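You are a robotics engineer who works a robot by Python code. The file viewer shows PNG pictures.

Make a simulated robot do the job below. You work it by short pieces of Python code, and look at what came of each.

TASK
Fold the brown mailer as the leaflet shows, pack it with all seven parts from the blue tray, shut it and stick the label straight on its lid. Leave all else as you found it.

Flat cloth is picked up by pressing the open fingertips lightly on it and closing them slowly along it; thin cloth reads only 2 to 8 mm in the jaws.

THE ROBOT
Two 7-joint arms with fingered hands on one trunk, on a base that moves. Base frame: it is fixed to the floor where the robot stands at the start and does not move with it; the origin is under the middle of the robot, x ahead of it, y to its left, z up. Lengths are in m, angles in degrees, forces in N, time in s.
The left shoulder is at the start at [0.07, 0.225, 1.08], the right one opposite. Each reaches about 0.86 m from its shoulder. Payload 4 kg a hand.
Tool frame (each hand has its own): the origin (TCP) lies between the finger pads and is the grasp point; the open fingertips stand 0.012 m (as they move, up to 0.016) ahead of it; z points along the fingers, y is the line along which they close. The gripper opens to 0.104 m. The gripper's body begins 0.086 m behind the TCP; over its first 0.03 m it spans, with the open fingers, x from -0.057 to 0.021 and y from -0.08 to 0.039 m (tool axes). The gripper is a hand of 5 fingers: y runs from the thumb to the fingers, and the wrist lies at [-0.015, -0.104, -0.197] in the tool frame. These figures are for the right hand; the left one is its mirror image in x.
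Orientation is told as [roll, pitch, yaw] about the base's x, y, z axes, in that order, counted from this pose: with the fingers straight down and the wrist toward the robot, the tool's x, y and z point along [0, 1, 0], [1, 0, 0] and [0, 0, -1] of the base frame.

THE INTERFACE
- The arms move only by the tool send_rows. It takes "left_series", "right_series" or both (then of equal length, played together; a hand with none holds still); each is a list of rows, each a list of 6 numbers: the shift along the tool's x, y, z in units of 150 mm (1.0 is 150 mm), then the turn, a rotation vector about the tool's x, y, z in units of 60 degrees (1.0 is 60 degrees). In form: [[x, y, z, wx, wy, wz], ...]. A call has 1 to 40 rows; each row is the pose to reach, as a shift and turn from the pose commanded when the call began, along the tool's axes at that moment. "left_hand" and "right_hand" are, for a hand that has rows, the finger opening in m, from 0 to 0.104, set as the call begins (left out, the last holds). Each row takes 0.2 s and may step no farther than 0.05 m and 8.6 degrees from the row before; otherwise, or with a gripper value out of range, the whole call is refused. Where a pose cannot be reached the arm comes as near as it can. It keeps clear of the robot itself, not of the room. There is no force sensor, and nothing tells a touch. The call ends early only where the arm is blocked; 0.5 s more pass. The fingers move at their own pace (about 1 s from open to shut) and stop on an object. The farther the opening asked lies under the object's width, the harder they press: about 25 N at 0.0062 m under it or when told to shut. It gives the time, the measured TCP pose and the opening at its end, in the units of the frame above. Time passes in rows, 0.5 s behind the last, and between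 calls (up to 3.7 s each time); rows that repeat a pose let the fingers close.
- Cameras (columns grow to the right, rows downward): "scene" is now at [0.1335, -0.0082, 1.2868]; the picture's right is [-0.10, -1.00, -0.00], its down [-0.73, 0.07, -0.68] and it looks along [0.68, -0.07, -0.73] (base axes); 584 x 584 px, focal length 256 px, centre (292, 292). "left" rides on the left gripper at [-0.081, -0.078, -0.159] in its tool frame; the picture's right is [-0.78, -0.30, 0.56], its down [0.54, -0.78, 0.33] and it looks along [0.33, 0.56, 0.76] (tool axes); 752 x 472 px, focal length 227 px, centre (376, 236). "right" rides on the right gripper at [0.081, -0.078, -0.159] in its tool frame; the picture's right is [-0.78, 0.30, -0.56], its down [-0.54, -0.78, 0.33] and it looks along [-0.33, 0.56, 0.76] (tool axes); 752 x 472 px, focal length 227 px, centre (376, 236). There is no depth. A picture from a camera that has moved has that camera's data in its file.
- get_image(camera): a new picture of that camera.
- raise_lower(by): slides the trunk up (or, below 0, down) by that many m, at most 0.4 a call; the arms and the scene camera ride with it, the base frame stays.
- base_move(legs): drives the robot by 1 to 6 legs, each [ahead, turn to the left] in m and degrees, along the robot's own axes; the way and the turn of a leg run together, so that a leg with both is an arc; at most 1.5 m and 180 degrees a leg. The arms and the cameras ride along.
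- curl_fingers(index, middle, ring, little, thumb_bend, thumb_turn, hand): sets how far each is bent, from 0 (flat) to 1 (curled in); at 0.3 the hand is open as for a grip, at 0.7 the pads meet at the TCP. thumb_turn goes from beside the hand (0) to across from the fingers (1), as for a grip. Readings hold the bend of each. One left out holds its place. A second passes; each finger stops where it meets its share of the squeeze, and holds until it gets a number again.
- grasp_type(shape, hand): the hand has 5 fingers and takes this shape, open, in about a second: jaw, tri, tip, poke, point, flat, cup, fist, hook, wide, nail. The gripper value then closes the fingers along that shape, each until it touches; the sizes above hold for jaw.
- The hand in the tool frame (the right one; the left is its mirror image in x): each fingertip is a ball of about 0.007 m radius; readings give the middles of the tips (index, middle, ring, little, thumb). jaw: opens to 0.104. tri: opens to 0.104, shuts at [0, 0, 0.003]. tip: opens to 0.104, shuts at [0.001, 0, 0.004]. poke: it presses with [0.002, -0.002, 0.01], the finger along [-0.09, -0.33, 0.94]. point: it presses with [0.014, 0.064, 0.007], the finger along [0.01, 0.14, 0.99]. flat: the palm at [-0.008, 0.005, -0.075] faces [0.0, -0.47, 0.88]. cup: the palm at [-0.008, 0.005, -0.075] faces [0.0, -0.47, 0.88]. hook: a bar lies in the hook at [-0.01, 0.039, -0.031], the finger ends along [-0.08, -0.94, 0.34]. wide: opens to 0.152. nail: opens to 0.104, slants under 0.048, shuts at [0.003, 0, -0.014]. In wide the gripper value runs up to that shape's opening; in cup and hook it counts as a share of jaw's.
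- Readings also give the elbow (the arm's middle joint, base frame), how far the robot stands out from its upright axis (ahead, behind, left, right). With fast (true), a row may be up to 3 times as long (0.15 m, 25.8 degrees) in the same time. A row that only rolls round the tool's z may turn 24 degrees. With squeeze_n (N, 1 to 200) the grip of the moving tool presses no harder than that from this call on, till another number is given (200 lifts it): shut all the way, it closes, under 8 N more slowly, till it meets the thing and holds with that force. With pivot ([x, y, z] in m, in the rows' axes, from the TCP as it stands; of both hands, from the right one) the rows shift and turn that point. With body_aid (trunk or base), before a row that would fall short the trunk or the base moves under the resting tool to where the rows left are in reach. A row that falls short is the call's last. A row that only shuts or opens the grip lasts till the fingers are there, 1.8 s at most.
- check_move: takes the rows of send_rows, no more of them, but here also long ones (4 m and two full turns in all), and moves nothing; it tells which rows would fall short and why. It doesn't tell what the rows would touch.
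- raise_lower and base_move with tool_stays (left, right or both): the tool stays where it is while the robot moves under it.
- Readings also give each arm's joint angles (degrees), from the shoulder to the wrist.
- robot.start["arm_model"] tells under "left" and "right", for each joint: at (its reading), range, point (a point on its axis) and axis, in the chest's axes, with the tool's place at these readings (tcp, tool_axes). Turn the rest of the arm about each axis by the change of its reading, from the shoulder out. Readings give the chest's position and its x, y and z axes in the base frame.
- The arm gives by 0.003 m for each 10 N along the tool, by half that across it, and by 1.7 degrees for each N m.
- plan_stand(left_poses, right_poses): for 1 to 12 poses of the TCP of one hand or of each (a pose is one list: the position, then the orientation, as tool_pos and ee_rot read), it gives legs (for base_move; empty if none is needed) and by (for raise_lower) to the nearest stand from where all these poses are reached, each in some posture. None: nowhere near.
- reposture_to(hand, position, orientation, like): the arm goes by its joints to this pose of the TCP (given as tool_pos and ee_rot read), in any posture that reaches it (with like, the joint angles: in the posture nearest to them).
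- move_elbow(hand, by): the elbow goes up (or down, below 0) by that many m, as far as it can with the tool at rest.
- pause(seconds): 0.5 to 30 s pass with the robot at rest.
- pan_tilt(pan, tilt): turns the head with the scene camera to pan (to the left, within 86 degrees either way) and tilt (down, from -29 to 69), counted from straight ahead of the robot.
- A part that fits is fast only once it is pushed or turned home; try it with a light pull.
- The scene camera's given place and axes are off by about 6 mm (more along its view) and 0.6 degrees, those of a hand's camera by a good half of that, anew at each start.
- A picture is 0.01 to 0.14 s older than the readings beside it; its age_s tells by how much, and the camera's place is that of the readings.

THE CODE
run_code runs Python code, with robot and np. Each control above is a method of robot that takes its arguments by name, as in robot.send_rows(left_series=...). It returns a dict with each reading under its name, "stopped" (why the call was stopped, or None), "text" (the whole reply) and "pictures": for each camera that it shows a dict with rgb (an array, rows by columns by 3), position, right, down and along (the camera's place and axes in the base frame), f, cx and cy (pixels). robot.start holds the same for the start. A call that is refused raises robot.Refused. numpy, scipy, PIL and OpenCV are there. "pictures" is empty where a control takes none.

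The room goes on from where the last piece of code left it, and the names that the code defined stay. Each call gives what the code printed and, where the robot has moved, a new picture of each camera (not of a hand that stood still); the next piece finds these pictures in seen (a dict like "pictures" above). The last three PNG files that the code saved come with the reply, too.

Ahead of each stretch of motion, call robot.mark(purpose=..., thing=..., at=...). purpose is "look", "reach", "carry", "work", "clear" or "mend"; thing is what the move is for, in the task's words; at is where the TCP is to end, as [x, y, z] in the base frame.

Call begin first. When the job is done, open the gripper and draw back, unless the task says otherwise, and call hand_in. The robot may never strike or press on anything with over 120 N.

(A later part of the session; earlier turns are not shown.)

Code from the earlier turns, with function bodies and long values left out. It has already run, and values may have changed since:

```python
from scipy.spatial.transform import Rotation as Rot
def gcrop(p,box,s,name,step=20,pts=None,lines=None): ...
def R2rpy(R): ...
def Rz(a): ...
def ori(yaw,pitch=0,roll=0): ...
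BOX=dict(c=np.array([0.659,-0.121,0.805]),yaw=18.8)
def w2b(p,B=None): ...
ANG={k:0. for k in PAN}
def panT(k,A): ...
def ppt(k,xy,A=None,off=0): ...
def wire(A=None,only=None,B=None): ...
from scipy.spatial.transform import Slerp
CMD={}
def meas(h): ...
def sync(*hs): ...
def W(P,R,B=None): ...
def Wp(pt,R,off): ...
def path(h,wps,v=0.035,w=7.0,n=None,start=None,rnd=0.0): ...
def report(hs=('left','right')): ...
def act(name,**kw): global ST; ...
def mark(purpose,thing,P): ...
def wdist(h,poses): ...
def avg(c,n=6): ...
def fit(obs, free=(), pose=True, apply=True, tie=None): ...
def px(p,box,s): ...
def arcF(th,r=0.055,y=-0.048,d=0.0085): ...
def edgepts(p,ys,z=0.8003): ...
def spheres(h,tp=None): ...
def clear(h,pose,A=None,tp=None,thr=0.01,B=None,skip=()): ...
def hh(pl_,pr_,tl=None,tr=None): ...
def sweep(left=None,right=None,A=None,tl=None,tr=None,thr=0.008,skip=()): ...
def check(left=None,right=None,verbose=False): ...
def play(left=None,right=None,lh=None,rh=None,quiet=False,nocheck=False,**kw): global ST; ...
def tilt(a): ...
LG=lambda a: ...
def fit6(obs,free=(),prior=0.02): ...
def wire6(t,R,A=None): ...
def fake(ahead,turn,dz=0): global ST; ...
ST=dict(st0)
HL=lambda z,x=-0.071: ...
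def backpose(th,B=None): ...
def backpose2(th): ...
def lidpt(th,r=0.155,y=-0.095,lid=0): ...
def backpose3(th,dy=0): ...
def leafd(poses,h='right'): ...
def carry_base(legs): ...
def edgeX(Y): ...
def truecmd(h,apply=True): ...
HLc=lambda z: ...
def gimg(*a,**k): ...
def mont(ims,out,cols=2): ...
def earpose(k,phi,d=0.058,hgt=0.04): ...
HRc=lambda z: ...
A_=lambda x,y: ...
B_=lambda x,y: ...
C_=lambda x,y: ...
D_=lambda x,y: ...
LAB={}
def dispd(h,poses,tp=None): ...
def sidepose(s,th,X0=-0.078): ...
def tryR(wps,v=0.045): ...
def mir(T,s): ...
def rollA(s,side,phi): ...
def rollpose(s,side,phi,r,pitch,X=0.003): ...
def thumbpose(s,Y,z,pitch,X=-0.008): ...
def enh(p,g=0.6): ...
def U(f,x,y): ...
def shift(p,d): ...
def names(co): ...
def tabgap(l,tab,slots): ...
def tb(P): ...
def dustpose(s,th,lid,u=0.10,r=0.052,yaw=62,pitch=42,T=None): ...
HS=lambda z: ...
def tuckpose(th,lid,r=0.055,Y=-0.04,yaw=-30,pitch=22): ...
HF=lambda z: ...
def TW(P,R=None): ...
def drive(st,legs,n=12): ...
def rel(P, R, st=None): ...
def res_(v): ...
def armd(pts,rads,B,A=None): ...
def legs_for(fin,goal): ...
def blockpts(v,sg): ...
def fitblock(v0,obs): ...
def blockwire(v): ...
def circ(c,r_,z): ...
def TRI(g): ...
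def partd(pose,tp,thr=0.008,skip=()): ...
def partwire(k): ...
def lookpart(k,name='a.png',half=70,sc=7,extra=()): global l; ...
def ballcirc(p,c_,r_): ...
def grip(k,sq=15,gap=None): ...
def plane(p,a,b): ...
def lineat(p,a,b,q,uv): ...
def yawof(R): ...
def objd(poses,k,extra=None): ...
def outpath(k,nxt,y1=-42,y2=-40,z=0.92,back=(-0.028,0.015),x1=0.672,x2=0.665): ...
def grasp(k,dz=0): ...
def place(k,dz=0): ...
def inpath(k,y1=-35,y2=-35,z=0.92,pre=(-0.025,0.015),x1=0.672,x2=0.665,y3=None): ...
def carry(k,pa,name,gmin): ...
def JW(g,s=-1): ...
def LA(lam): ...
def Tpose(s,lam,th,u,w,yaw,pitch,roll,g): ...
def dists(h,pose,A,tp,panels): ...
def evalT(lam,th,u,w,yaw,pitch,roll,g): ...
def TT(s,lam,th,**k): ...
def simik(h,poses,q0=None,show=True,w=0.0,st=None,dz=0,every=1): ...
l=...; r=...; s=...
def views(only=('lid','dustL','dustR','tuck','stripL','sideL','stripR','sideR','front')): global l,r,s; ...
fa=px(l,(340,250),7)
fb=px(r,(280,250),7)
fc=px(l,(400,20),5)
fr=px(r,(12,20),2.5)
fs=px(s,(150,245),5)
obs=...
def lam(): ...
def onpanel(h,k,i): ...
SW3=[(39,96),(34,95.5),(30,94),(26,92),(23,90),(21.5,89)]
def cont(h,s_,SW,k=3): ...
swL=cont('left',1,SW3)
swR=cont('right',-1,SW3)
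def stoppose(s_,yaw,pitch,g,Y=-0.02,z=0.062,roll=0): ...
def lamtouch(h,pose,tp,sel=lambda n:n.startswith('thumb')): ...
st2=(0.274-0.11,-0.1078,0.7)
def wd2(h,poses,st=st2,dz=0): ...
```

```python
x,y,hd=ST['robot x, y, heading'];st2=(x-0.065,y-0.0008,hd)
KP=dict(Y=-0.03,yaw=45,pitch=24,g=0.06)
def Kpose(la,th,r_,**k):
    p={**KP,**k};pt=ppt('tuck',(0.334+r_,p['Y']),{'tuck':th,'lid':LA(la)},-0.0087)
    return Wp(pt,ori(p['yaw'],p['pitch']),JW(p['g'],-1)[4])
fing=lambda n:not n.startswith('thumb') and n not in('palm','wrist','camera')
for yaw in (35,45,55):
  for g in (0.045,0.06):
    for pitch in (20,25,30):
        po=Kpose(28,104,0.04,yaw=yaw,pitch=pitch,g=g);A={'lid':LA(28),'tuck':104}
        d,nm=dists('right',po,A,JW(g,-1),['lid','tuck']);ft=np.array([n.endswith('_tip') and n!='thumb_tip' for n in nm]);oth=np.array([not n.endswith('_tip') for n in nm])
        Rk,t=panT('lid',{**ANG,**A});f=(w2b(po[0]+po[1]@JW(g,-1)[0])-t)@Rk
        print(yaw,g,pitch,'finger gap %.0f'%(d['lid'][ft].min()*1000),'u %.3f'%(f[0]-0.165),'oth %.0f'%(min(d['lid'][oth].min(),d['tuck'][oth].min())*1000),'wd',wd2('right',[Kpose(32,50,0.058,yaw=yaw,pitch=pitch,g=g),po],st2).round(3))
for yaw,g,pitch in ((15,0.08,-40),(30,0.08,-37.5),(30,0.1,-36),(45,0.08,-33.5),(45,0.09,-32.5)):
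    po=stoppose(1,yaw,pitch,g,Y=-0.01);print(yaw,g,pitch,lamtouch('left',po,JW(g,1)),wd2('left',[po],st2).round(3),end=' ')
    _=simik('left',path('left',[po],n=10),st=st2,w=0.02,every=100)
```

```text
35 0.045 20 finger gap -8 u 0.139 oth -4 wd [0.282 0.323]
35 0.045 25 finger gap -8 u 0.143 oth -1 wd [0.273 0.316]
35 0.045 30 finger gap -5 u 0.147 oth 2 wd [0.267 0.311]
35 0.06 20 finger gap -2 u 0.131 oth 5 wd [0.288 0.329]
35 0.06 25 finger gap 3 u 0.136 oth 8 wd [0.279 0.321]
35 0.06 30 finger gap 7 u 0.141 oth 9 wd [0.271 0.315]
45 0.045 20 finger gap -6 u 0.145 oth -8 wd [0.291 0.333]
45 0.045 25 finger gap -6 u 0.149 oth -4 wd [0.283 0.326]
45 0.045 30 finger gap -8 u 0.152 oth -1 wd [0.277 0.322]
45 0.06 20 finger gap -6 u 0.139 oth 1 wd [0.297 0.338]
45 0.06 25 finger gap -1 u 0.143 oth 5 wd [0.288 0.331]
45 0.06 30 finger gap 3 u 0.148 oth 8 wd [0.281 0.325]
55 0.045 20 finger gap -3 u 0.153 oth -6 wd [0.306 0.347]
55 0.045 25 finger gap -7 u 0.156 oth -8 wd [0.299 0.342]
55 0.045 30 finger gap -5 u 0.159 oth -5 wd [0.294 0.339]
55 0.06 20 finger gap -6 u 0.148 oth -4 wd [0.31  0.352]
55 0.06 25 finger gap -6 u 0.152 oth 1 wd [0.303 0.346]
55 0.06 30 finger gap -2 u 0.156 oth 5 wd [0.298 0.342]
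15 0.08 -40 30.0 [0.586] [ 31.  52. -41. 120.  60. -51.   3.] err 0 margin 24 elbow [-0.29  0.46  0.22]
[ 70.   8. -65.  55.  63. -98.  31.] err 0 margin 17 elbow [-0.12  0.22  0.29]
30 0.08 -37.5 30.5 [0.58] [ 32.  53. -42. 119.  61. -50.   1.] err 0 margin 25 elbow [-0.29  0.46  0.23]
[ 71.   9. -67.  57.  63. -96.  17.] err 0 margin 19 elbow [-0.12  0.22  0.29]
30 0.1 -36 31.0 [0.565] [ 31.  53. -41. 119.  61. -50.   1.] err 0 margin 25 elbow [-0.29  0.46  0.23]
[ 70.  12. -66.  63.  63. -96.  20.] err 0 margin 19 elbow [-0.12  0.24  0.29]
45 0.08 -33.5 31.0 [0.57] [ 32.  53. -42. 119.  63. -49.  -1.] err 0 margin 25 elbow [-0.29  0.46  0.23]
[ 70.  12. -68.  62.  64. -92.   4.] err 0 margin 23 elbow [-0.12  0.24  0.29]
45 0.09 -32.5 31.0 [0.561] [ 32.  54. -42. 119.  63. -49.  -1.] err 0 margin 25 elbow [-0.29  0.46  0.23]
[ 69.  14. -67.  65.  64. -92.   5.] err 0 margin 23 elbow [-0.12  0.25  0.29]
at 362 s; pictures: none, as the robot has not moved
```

```python
KP=dict(Y=-0.035,yaw=40,pitch=24,g=0.065)
SP=stoppose(1,35,-35,0.09,Y=-0.012,z=0.063);print(lamtouch('left',SP,JW(0.09,1)),clear('left',SP,{'lid':LA(30)},JW(0.09,1),thr=0.008))
for x_ in ((31,50,0.058),(31,80,0.05),(28,104,0.04),(18,102,0.04)):
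    po=Kpose(*x_);print(x_,hh(SP,po,JW(0.09,1),JW(0.065,-1)),clear('right',po,{'lid':LA(x_[0]),'tuck':x_[1]},JW(0.065,-1),thr=0.01))
_=simik('right',path('right',[Kpose(31,50,0.058),Kpose(28,104,0.04)],n=8),st=st2,w=0.02,every=3)
print(LAB)
lp=(np.array([0.529,0.338,0.875]),ori(10,88));pl=W((-0.045,-0.018,0.115),ori(0,70))
qs=simik('left',path('left',[W((-0.1,0.25,0.2),ori(-25,30)),(lp[0]+[-0.06,-0.01,0.02],ori(10,80)),lp,(lp[0]+[0,0,0.05],ori(10,80)),pl],start=SP,n=40),q0=[70,12,-66,63,63,-96,20],st=st2,w=0.03,every=4)
print(robot.plan_stand(left_poses=[[*map(float,p[0]),*map(float,R2rpy(p[1]))] for p in (SP,lp,pl)],right_poses=[[*map(float,p[0]),*map(float,R2rpy(p[1]))] for p in (Kpose(31,50,0.058),Kpose(28,104,0.04))])['text'])
```

```text
31.0 {'back:index_tip': 0, 'lid:thumb_tip': 1, 'back:index': 3, 'lid:index': 6}
(31, 50, 0.058) (71, 'camera', 'little') {'tuck:thumb_tip': 0}
(31, 80, 0.05) (64, 'thumb', 'ring_tip') {'lid:index_tip': -2, 'tuck:thumb_tip': 0, 'lid:middle_tip': 3, 'lid:index': 4, 'tuck:index_tip': 5, 'tuck:index': 6}
(28, 104, 0.04) (48, 'thumb', 'middle_tip') {'tuck:thumb_tip': 0, 'lid:index_tip': 3, 'lid:middle_tip': 8, 'tuck:thumb': 8, 'lid:index': 10}
(18, 102, 0.04) (49, 'thumb', 'middle') {'lid:index_tip': -3, 'lid:middle_tip': 0, 'tuck:thumb_tip': 0, 'lid:index': 4, 'front:thumb_tip': 7, 'lid:ring_tip': 7, 'tuck:thumb': 7, 'lid:middle': 9}
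[ 35.  40. -47. 119.  55. -50.   1.] err 0 margin 25 elbow [-0.32 -0.45  0.19]
[ 32.  33. -48. 130.  33. -62.  20.] err 0 margin 14 elbow [-0.32 -0.41  0.16]
[ 31.  27. -51. 130.  22. -66.  26.] err 0 margin 14 elbow [-0.31 -0.38  0.14]
[ 31.  27. -51. 126.  22. -62.  25.] err 0 margin 18 elbow [-0.31 -0.38  0.14]
{'farR': array([0.637 , 0.3164, 0.8752]), 'nearR': array([0.5238, 0.2962, 0.8747]), 'farL': array([0.6239, 0.3936, 0.875 ]), 'nearL': array([0.5101, 0.3756, 0.8718]), 'dFarR': array([0.6655, 0.3004, 0.8728]), 'dNearR': array([0.5608, 0.281 , 0.8728]), 'dBot': array([0.5604, 0.2818, 0.8016])}
[ 68.  21. -67.  78.  63. -92.  21.] err 0 margin 23 elbow [-0.13  0.29  0.29]
[ 61.  52. -64. 119.  57. -76.  36.] err 0 margin 25 elbow [-0.22  0.44  0.3 ]
[ 44.  88. -58. 142.  36. -41.  53.] err 0 margin 2 elbow [-0.38  0.54  0.38]
[  75.  114. -117.  144.  -58.  -25.  122.] err 16 margin 0 elbow [-0.52  0.53  0.42]
[  62.  101. -140.  131.  -97.  -78.  144.] err 0 margin 7 elbow [-0.46  0.54  0.41]
[   0.   78.  -93.  107.  -97. -115.  147.] err 27 margin 0 elbow [-0.41  0.53  0.31]
[ -12.   82.  -69.  111.  -94. -109.  149.] err 0 margin 6 elbow [-0.41  0.54  0.33]
[-10.  70. -63. 120. -97. -95. 129.] err 0 margin 20 elbow [-0.42  0.52  0.27]
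[ -5.  51. -60. 122. -97. -80. 112.] err 0 margin 22 elbow [-0.42  0.46  0.18]
[  1.  31. -61. 116. -95. -71.  98.] err 0 margin 28 elbow [-0.4   0.37  0.1 ]
[  6.  16. -63. 107. -93. -68.  91.] err 0 margin 37 elbow [-0.38  0.28  0.08]
legs: [[0.0, -90.0], [0.075, 0.0], [0.0, 90.0]]
by: 0.0
at 362 s; pictures: scene
```

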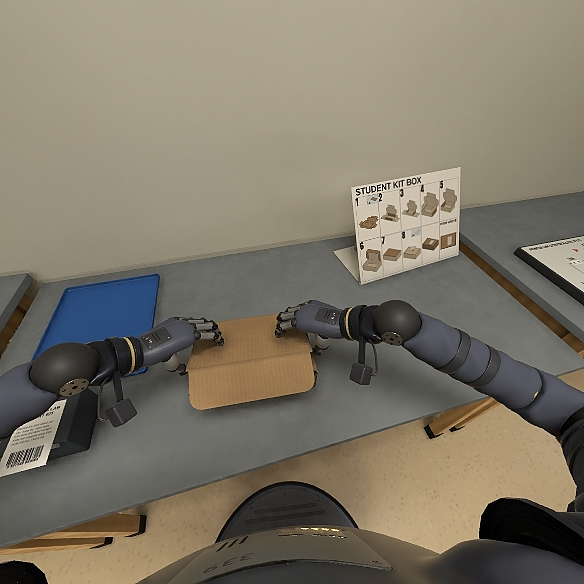

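```python
mark('reach','tuck flap',CMD['right'][0])
oldC=dict(CMD)
act('base_move',legs=[[-0.065,0]],tool_stays='both');report();print(ST['robot x, y, heading'],ST['chest position'])
sync()
s=avg('scene',4);l=avg('left',4);r=avg('right',4)
gcrop(enh(l,0.7),(330,20,740,420),2.5,'a.png',step=20,lines=wire(only=('lid','tuck','front','sideL')))
gcrop(enh(r,0.7),(12,20,422,420),2.5,'b.png',step=20,lines=wire(only=('lid','tuck','front','sideR')))
gcrop(enh(s,0.7),(150,245,350,425),5,'c.png',step=10,lines=wire(only=('lid','tuck','front','sideL','sideR')))
```

```text
left box [-0.0253  0.0998  0.1166] err mm [ 0.4 -0.6  1.8] deg 0.2 gap 0.0626 q [27.2, 57.9, -40.6, 120.9, 65.3, -40.0, -4.8]
right box [-0.0273 -0.0966  0.1163] err mm [-1.6 -0.8  1.5] deg 0.0 gap 0.0631 q [36.8, 42.3, -48.3, 114.5, 62.9, -47.3, -7.8]
[0.2061, -0.1067, 0.5] [0.2084, -0.1068, 1.1966]
at 365 s; pictures: scene, a.png, b.png, c.png
```

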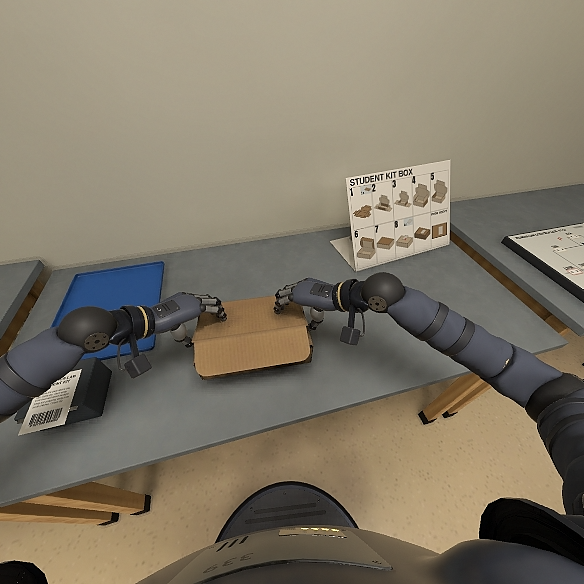

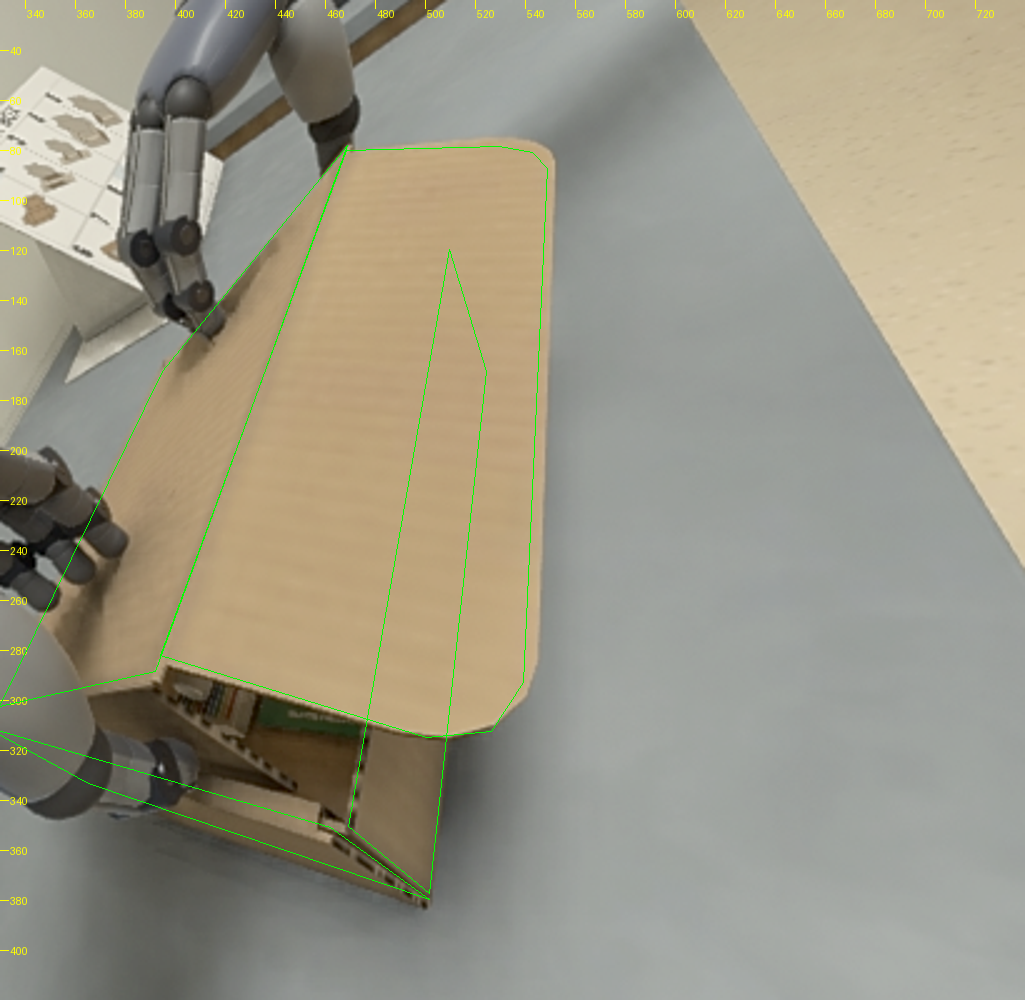

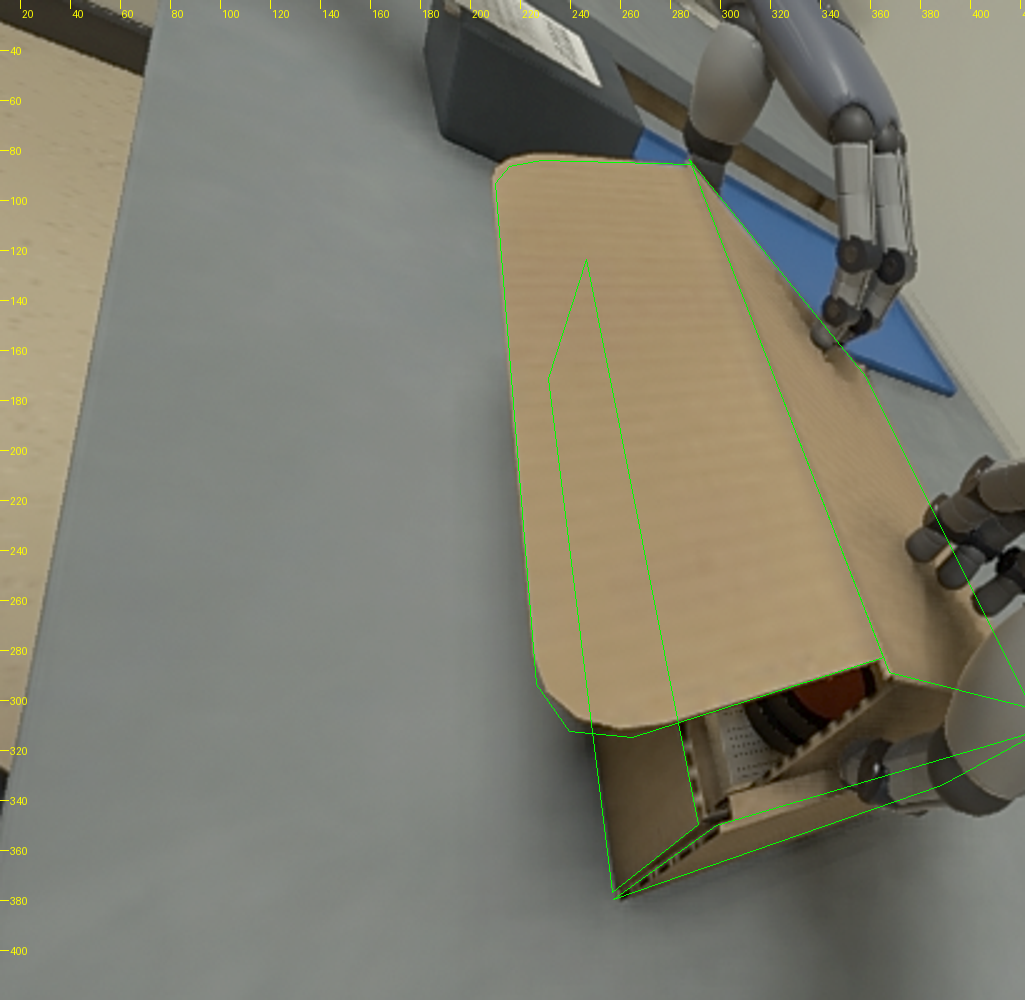

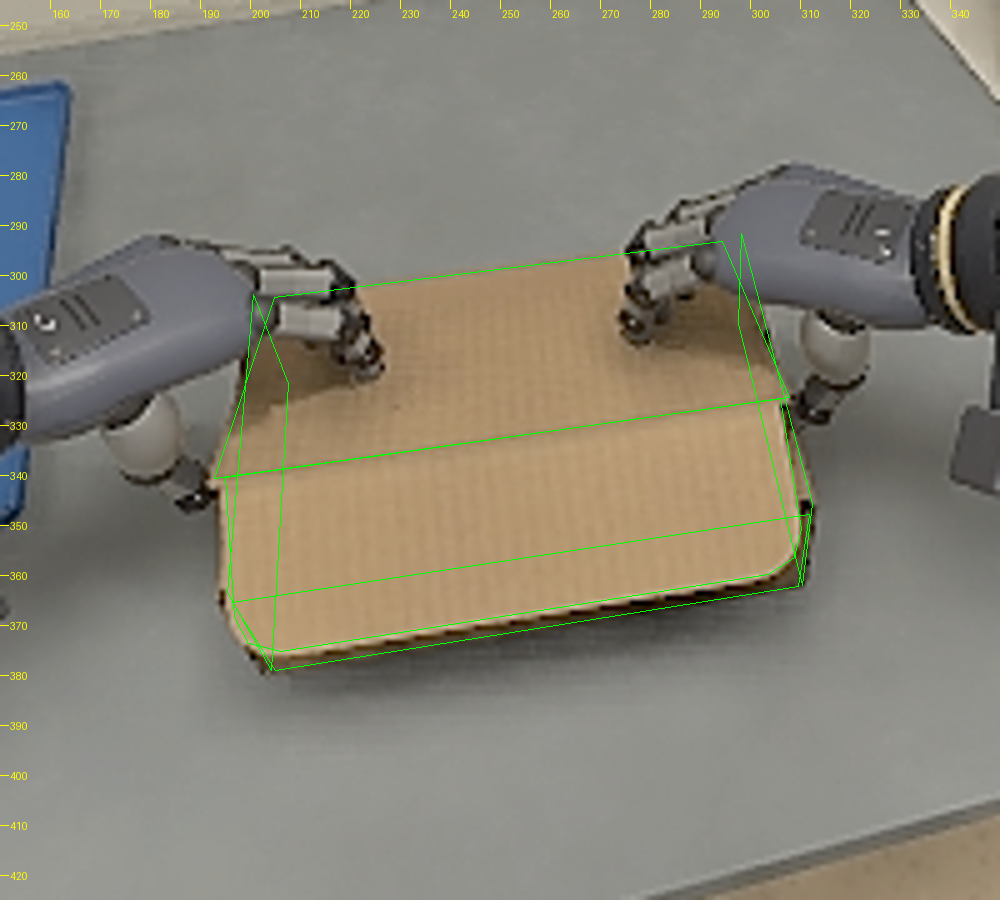

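```python
BOX['c']=BOX['c']+np.array([-0.0006,0.0013,0]);ANG.update(tuck=50.5,lid=LA(23.5))
SP=stoppose(1,35,-35,0.09,Y=-0.012,z=0.063)
P0,R0_=CMD['left']
def mid(a,b,t,d): return shift((a[0]*(1-t)+b[0]*t,Slerp([0,1],Rot.from_matrix([a[1],b[1]]))(t).as_matrix()),d)
wl=[shift(CMD['left'],[0,0.004,0.010])+(0.012,),mid(CMD['left'],SP,0.35,[0,0.022,0.034]),mid(CMD['left'],SP,0.85,[0.012,0.005,0.03]),shift(SP,[0.007,0,0.01]),shift(SP,[0.002,0,0])+(0.012,)]
pl_=path('left',wl,v=0.035,w=7.5,rnd=0.7)
pr_=path('right',[shift(CMD['right'],[0,-0.006,0])],n=2)
sweep(left=pl_,right=None,A={'lid':LA(24)},tl=JW(0.09,1),thr=0.012);print(len(pl_),wdist('left',pl_).round(2),check(pl_,pr_))
print(min(hh(p,pr_[-1],JW(0.09,1)) for p in pl_))
_=simik('left',pl_,every=3)
```

```text
0 L {'dustL:thumb_tip': 11} R {} 
1 L {'dustL:thumb_tip': 9, 'dustL:thumb': 11} R {} 
2 L {'lid:thumb_tip': 5, 'dustL:thumb_tip': 5, 'lid:thumb': 8, 'dustL:thumb': 8} R {} 
3 L {'lid:thumb_tip': 2, 'dustL:thumb_tip': 2, 'lid:thumb': 12, 'dustL:thumb': 12} R {} 
4 L {'lid:thumb_tip': 9, 'dustL:thumb_tip': 12} R {} 
7 L {'back:index_tip': 10, 'lid:index_tip': 10} R {} 
8 L {'back:index_tip': 5, 'lid:index_tip': 6, 'back:index': 8, 'lid:index': 8} R {} 
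9 L {'back:index_tip': 2, 'back:index': 5, 'lid:index': 8, 'lid:thumb_tip': 9, 'back:middle_tip': 11, 'lid:index_tip': 12} R {} 
10 [0.35 0.36 0.37 0.39 0.42 0.46 0.5  0.53 0.57 0.57] True
(71, 'camera', 'palm')
[ 29.  59. -40. 121.  67. -41.  -5.] err 0 margin 23 elbow [-0.31  0.48  0.24]
[ 48.  44. -47. 111.  63. -73.   9.] err 0 margin 33 elbow [-0.22  0.41  0.24]
[ 63.  25. -57.  86.  61. -92.  14.] err 0 margin 23 elbow [-0.14  0.31  0.27]
[ 68.  11. -63.  62.  59. -97.  13.] err 0 margin 18 elbow [-0.12  0.23  0.28]
at 365 s; pictures: scene
```

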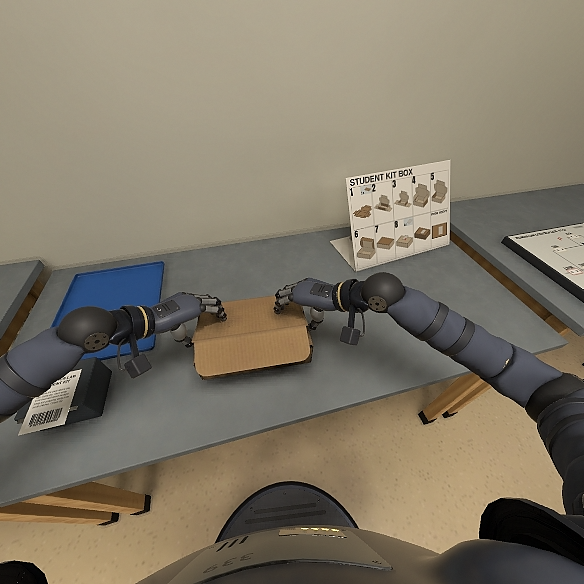

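```python
wl=[shift(CMD['left'],[0,0.005,0.010])+(0.012,),mid(CMD['left'],SP,0.3,[0,0.036,0.044]),mid(CMD['left'],SP,0.85,[0.012,0.008,0.034]),shift(SP,[0.008,0,0.01]),shift(SP,[0.002,0,0])+(0.012,)]
pl_=path('left',wl,v=0.035,w=7.5,rnd=0.7)
sweep(left=pl_,right=None,A={'lid':LA(24)},tl=JW(0.09,1),thr=0.012)
mark('reach','back of the box',SP[0])
play(left=pl_,right=pr_,lh=0.09)
print(ST['left_fingertips'],ST['right_fingertips'])
def views(only=('lid','tuck','front','sideL','sideR','back')):
    global s,l,r
    s=avg('scene',4);l=avg('left',4);r=avg('right',4)
    gcrop(enh(l,0.7),(300,100,740,472),2.5,'a.png',step=20,lines=wire(only=only))
    gcrop(enh(r,0.7),(82,40,492,440),2.5,'b.png',step=20,lines=wire(only=only))
    gcrop(enh(s,0.7),(160,230,360,400),5,'c.png',step=10,lines=wire(only=only))
views()
```

```text
8 L {'back:index_tip': 6, 'lid:index_tip': 6, 'back:index': 9, 'lid:index': 9} R {} 
9 L {'back:index_tip': 2, 'back:index': 5, 'lid:index': 8, 'lid:thumb_tip': 9, 'back:middle_tip': 11, 'lid:index_tip': 12} R {} 
t 367.7 rows 10
left box [0.067  0.0157 0.095 ] err mm [ 1.7 -0.5 -0.9] deg 0.3 gap 0.0882 q [67.8, 10.7, -62.6, 61.8, 59.4, -96.6, 13.0]
right box [-0.0267 -0.1026  0.1154] err mm [ 0.1  1.4 -0.9] deg 0.2 gap 0.0689 q [36.7, 43.0, -48.0, 114.4, 63.9, -46.9, -8.6]
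[[-0.0066, 0.0522, 0.0043], [0.0112, 0.0524, 0.0039], [0.027, 0.0525, 0.0015], [0.0427, 0.0523, -0.0161], [0.0001, -0.0533, 0.0028]] [[0.0066, 0.0411, 0.004], [-0.0107, 0.0421, 0.0029], [-0.0273, 0.0423, -0.0007], [-0.0419, 0.044, -0.0129], [-0.0001, -0.0433, 0.0024]]
at 368 s; pictures: scene, right, left, a.png, b.png, c.png
```

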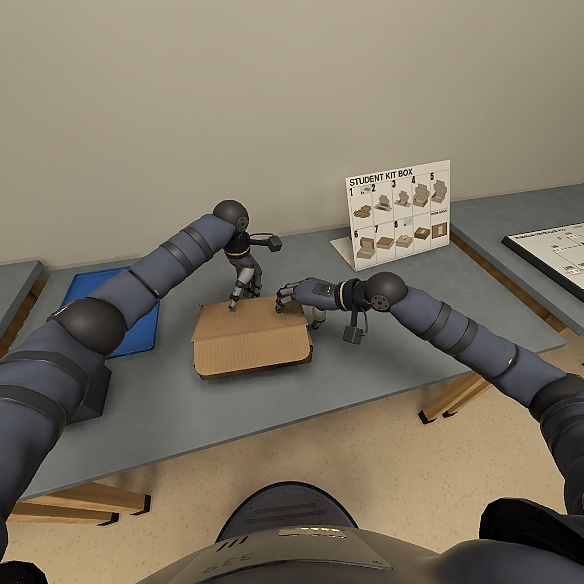

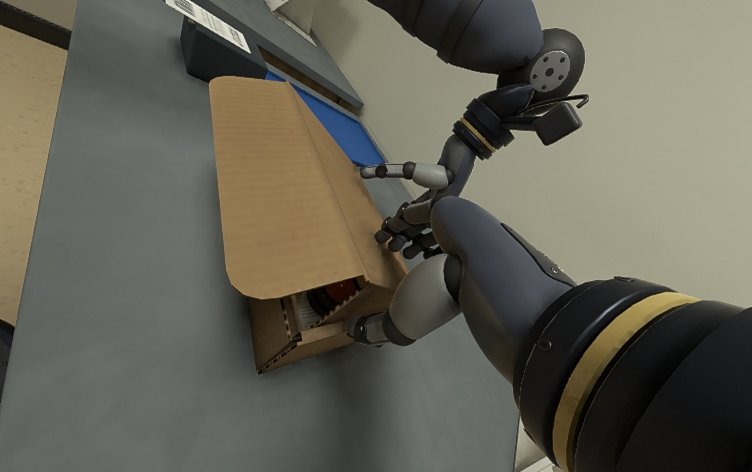

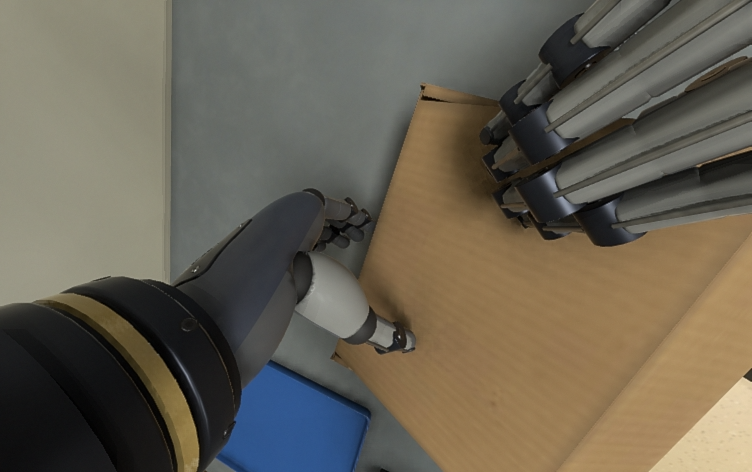

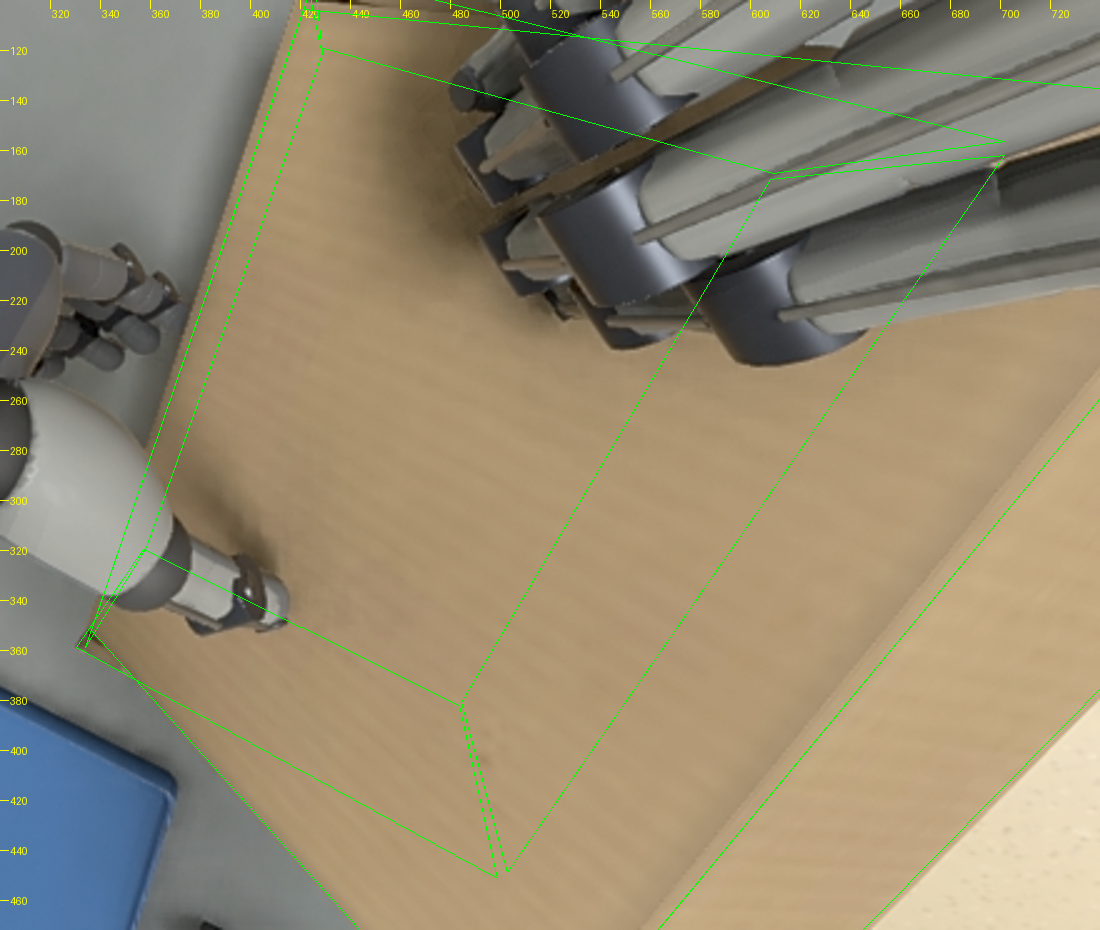

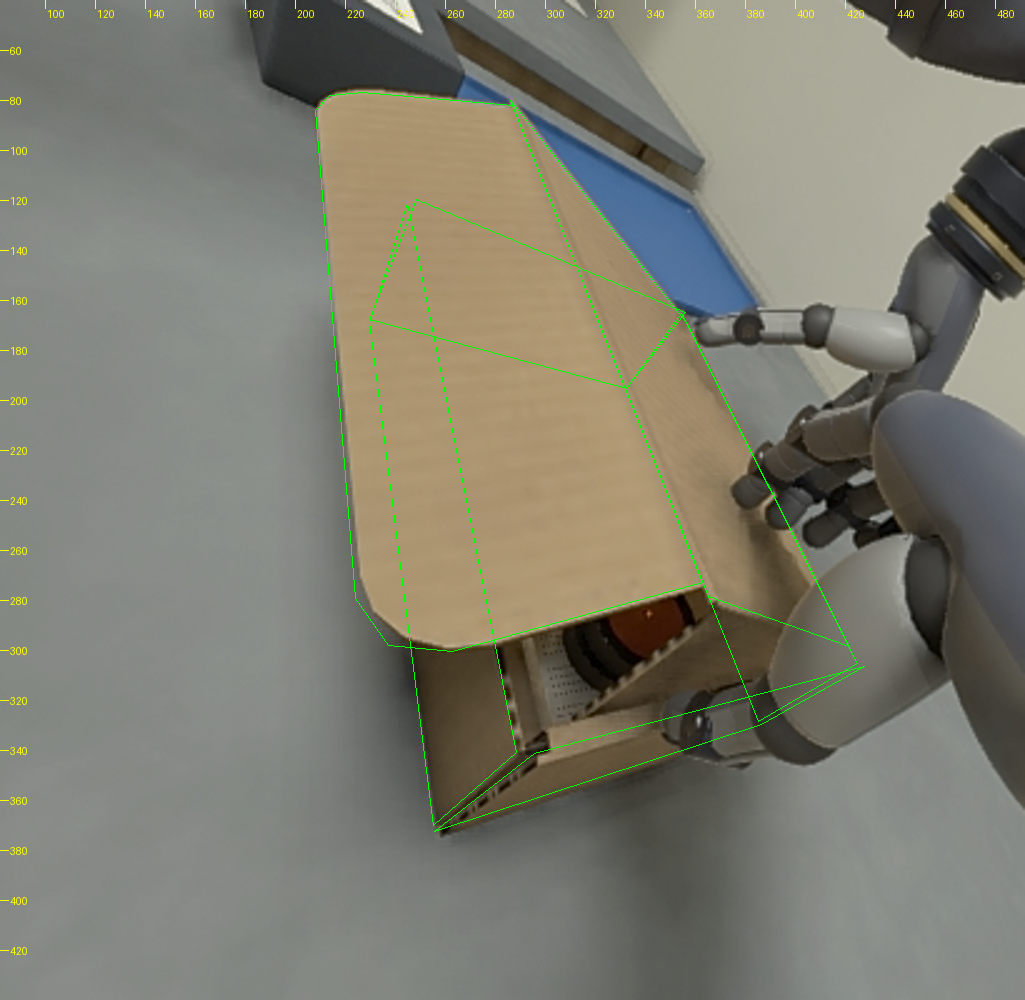

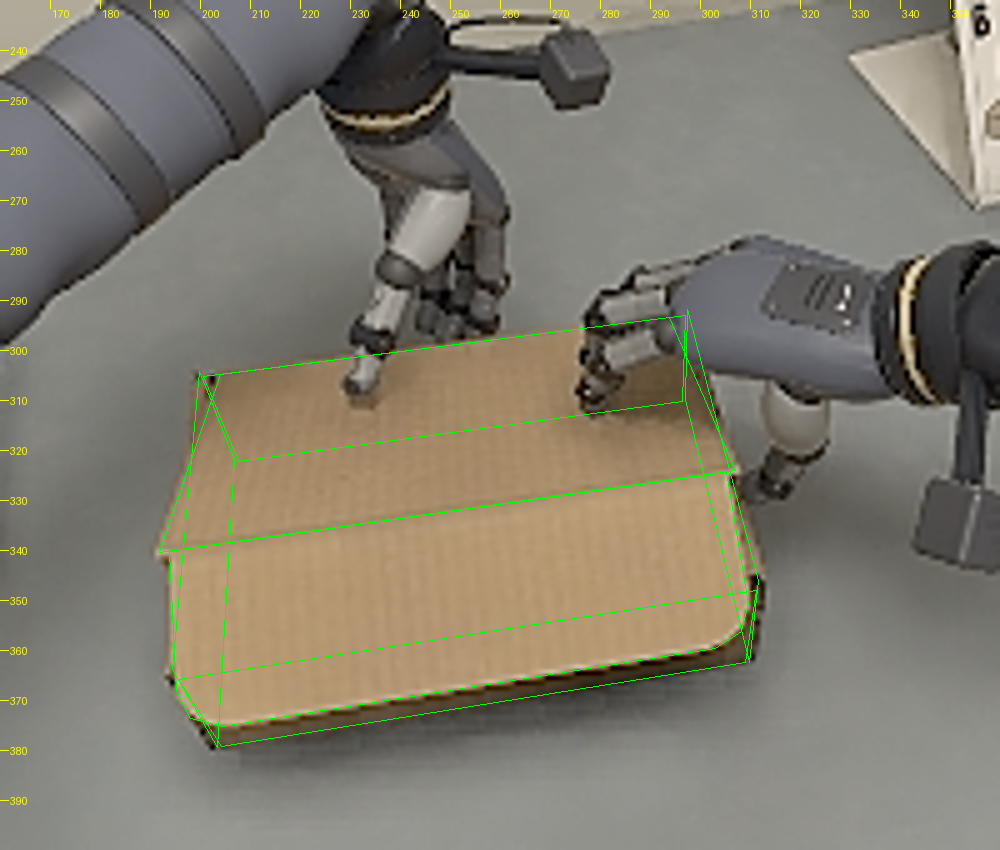

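```python
K0=Kpose(31,42,0.058)
wr=[shift(CMD['right'],[-0.004,-0.006,0.02]),mid(CMD['right'],K0,0.4,[-0.012,-0.045,0.04]),shift(K0,[0,-0.045,0.006]),K0]
pr_=path('right',wr,v=0.03,w=7.5,rnd=0.7)
for la in (24,31): sweep(right=pr_,A={'lid':LA(la)},tl=JW(0.09,1),tr=JW(0.067,-1),thr=0.012);print('-')
print(len(pr_),wdist('right',pr_).round(2),check(None,pr_),min(hh(CMD['left'],p) for p in pr_))
KW=[(31,50,0.058),(31,60,0.056),(31,70,0.054),(30.5,80,0.051),(30,89,0.047),(29.5,97,0.043),(29,103,0.04),(28.5,107,0.039)]
kw=[Kpose(*x_) for x_ in KW]
sweep(right=kw,A=[{'lid':LA(a),'tuck':b} for a,b,c in KW],tl=JW(0.09,1),tr=JW(0.067,-1),thr=0.008)
print(np.round([w2b(p[0]) for p in kw],4),check(None,pr_+kw))
```

```text
0 L {} R {'dustR:thumb_tip': 10} 
1 L {} R {'lid:thumb_tip': 12} 
-
0 L {} R {'lid:index_tip': 0, 'lid:middle_tip': 7, 'lid:index': 7, 'dustR:thumb_tip': 10} 
2 L {} R {'tuck:thumb_tip': 9} 
3 L {} R {'tuck:thumb_tip': 6} 
4 L {} R {'tuck:thumb_tip': 11} 
5 L {} R {'tuck:thumb_tip': 12} 
6 L {} R {'tuck:thumb_tip': 8} 
-
7 [0.36 0.34 0.31 0.29 0.27 0.27 0.28] True (47, 'camera', 'ring')
0 L {} R {'tuck:thumb_tip': 0} 
1 L {} R {'tuck:thumb_tip': 0, 'lid:index_tip': 4, 'tuck:index_tip': 4, 'lid:middle_tip': 8, 'tuck:middle_tip': 8} 
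2 L {} R {'lid:index_tip': -1, 'tuck:index_tip': -1, 'tuck:thumb_tip': 0, 'lid:middle_tip': 4, 'lid:index': 5, 'tuck:index': 5} 
3 L {} R {'lid:index_tip': -2, 'tuck:thumb_tip': 0, 'lid:middle_tip': 3, 'lid:index': 4, 'tuck:index_tip': 5, 'tuck:index': 5} 
4 L {} R {'lid:index_tip': -1, 'tuck:thumb_tip': 0, 'lid:middle_tip': 4, 'lid:index': 5} 
5 L {} R {'tuck:thumb_tip': 1, 'lid:index_tip': 2, 'lid:middle_tip': 7} 
6 L {} R {'tuck:thumb_tip': 1, 'lid:index_tip': 5} 
7 L {} R {'tuck:thumb_tip': 1, 'lid:index_tip': 5} 
[[-0.0907 -0.012   0.1749]
 [-0.0863 -0.012   0.166 ]
 [-0.0805 -0.012   0.1583]
 [-0.0736 -0.012   0.1511]
 [-0.0662 -0.012   0.1472]
 [-0.0598 -0.012   0.1453]
 [-0.0554 -0.012   0.1444]
 [-0.053  -0.012   0.1426]] True
at 368 s; pictures: scene
```

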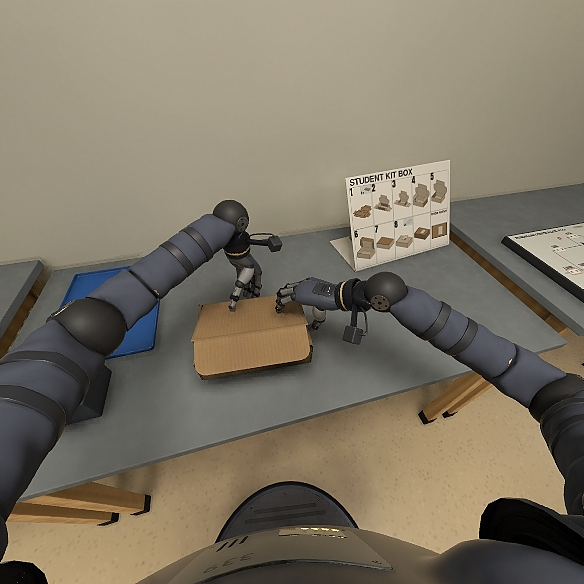

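```python
KP=dict(Y=-0.035,yaw=40,pitch=26,g=0.067)
K0=Kpose(31,42,0.056)
wr=[shift(CMD['right'],[-0.004,-0.006,0.02])+(0.014,),mid(CMD['right'],K0,0.4,[-0.012,-0.047,0.044]),shift(K0,[0,-0.045,0.007]),K0]
pr_=path('right',wr,v=0.03,w=7.5,rnd=0.7)
mark('reach','tuck flap',K0[0])
play(right=pr_,rh=0.066)
ANG.update(lid=LA(30));views();print(ST['left_fingertips'],ST['right_fingertips']);report()
```

```text
t 369.8 rows 8
right box [-0.0877 -0.0122  0.1839] err mm [ 1.9 -0.3 -1.2] deg 0.3 gap 0.0647 q [32.5, 26.6, -50.7, 135.6, 20.9, -70.0, 29.2]
[[-0.0066, 0.0522, 0.0043], [0.0112, 0.0524, 0.0039], [0.027, 0.0525, 0.0015], [0.0427, 0.0523, -0.0161], [0.0001, -0.0533, 0.0028]] [[0.0059, 0.0398, 0.0038], [-0.0112, 0.0402, 0.0029], [-0.0263, 0.0394, 0.0005], [-0.0424, 0.0413, -0.0118], [-0.0001, -0.041, 0.0029]]
left box [0.0673 0.0154 0.095 ] err mm [ 1.9 -0.7 -0.9] deg 0.3 gap 0.0882 q [67.9, 10.6, -62.6, 61.7, 59.4, -96.6, 12.9]
right box [-0.0877 -0.0122  0.1839] err mm [ 1.9 -0.3 -1.2] deg 0.3 gap 0.0647 q [32.5, 26.6, -50.7, 135.6, 20.9, -70.0, 29.2]
at 370 s; pictures: scene, right, a.png, b.png, c.png
```

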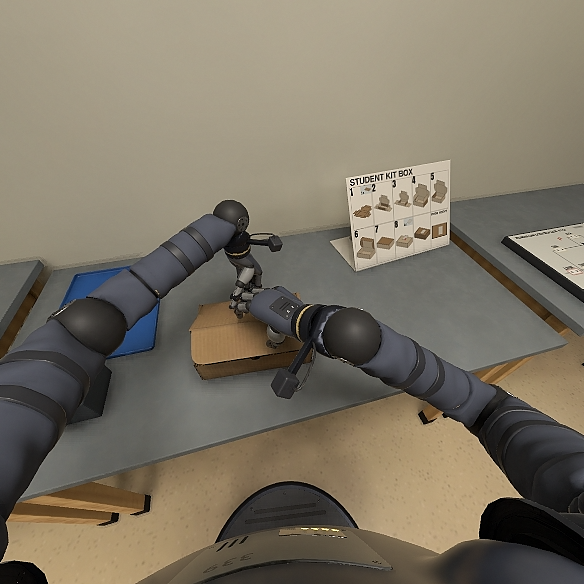

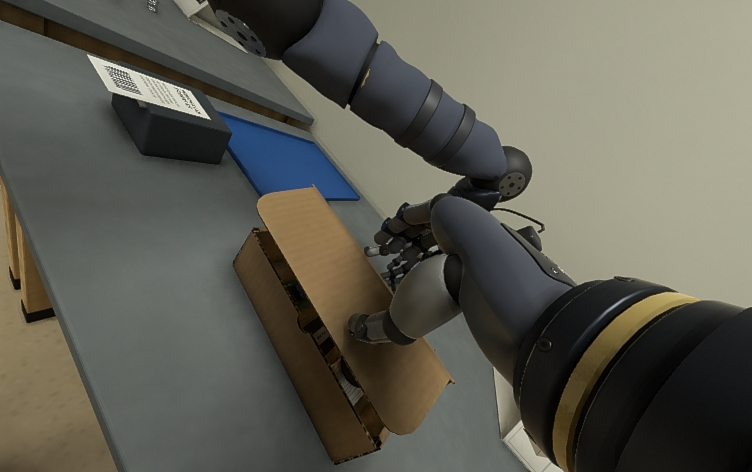

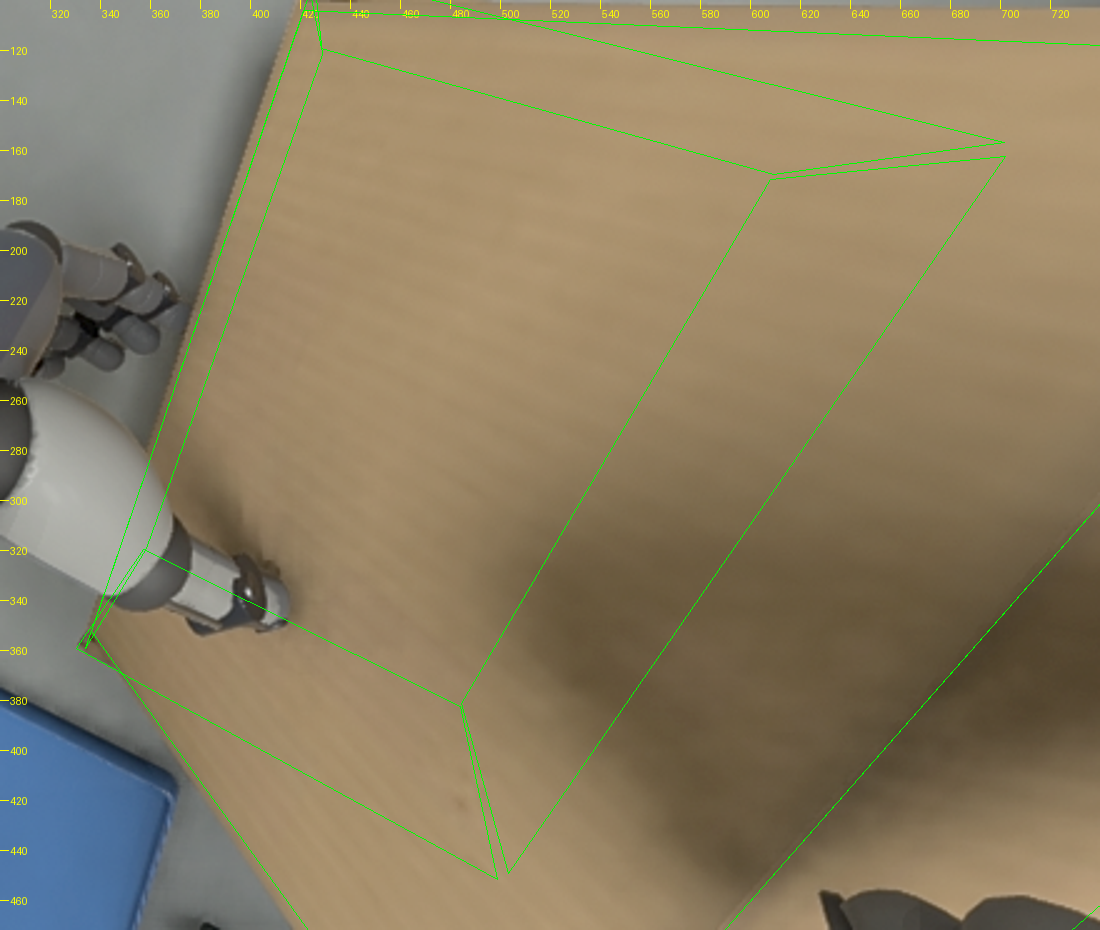

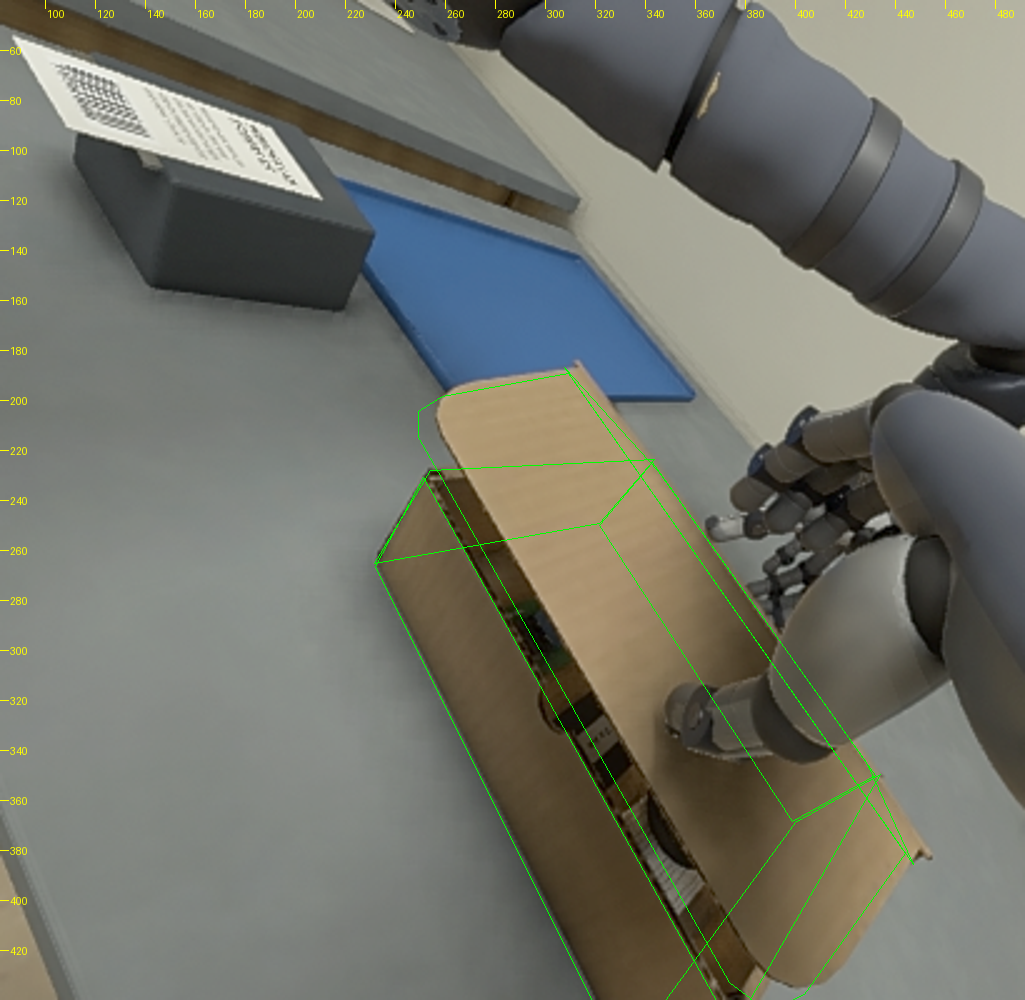

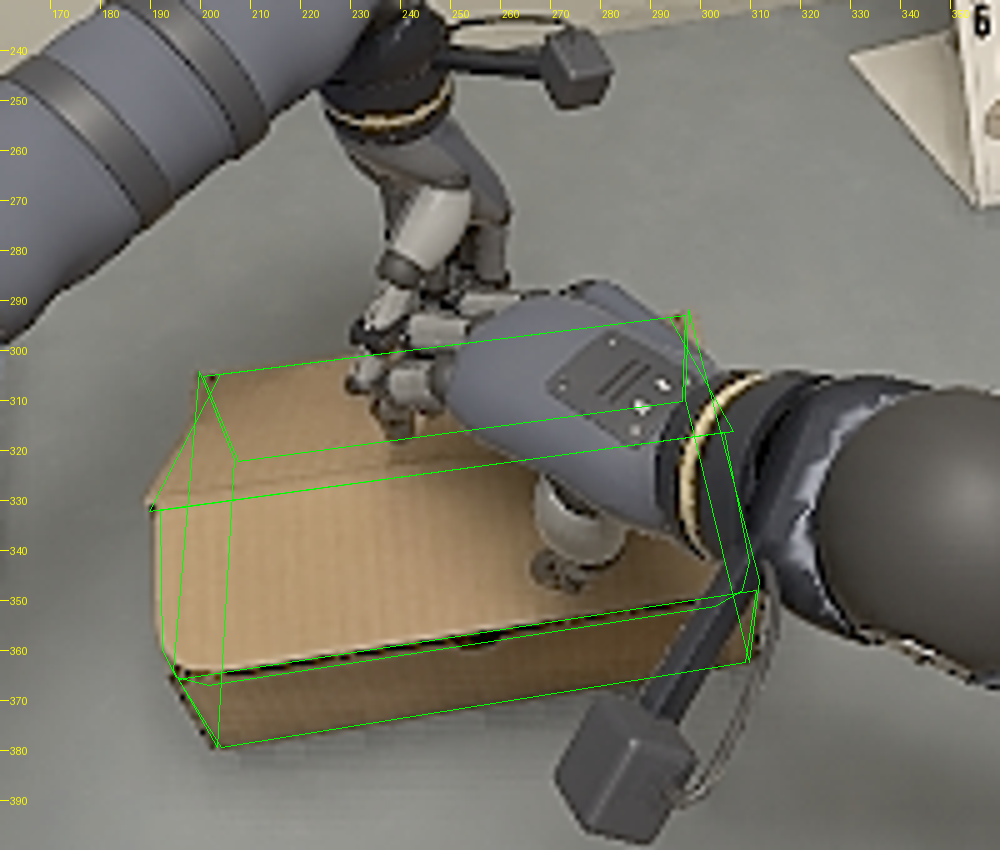

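```python
KW=[(31,52,0.055),(31,62,0.053),(31,72,0.05),(31,82,0.047),(30.5,91,0.044),(30,99,0.042),(30,105,0.04)]
kw=[Kpose(*x_) for x_ in KW]
mark('work','tuck flap',kw[-1][0])
play(left=[shift(CMD['left'],[-0.003,0,0])],right=kw)
ANG.update(lid=LA(30),tuck=98);views();print(ST['left_fingertips'],ST['right_fingertips'])
```

```text
t 371.7 rows 7
left box [0.0638 0.0165 0.0962] err mm [1.4 0.4 0.3] deg 0.3 gap 0.0885 q [67.6, 11.1, -62.6, 62.8, 59.2, -96.7, 13.7]
right box [-0.0543 -0.0113  0.148 ] err mm [-1.1  0.6 -0.3] deg 0.2 gap 0.0684 q [31.1, 27.0, -51.3, 126.8, 20.9, -60.7, 26.1]
[[-0.0059, 0.0534, 0.0034], [0.0112, 0.0524, 0.0039], [0.027, 0.0525, 0.0015], [0.0427, 0.0523, -0.0161], [0.0001, -0.0533, 0.0028]] [[0.0059, 0.0398, 0.0038], [-0.0112, 0.0402, 0.0029], [-0.0263, 0.0394, 0.0005], [-0.0424, 0.0413, -0.0118], [0.0001, -0.0419, 0.0031]]
at 372 s; pictures: scene, right, a.png, b.png, c.png
```

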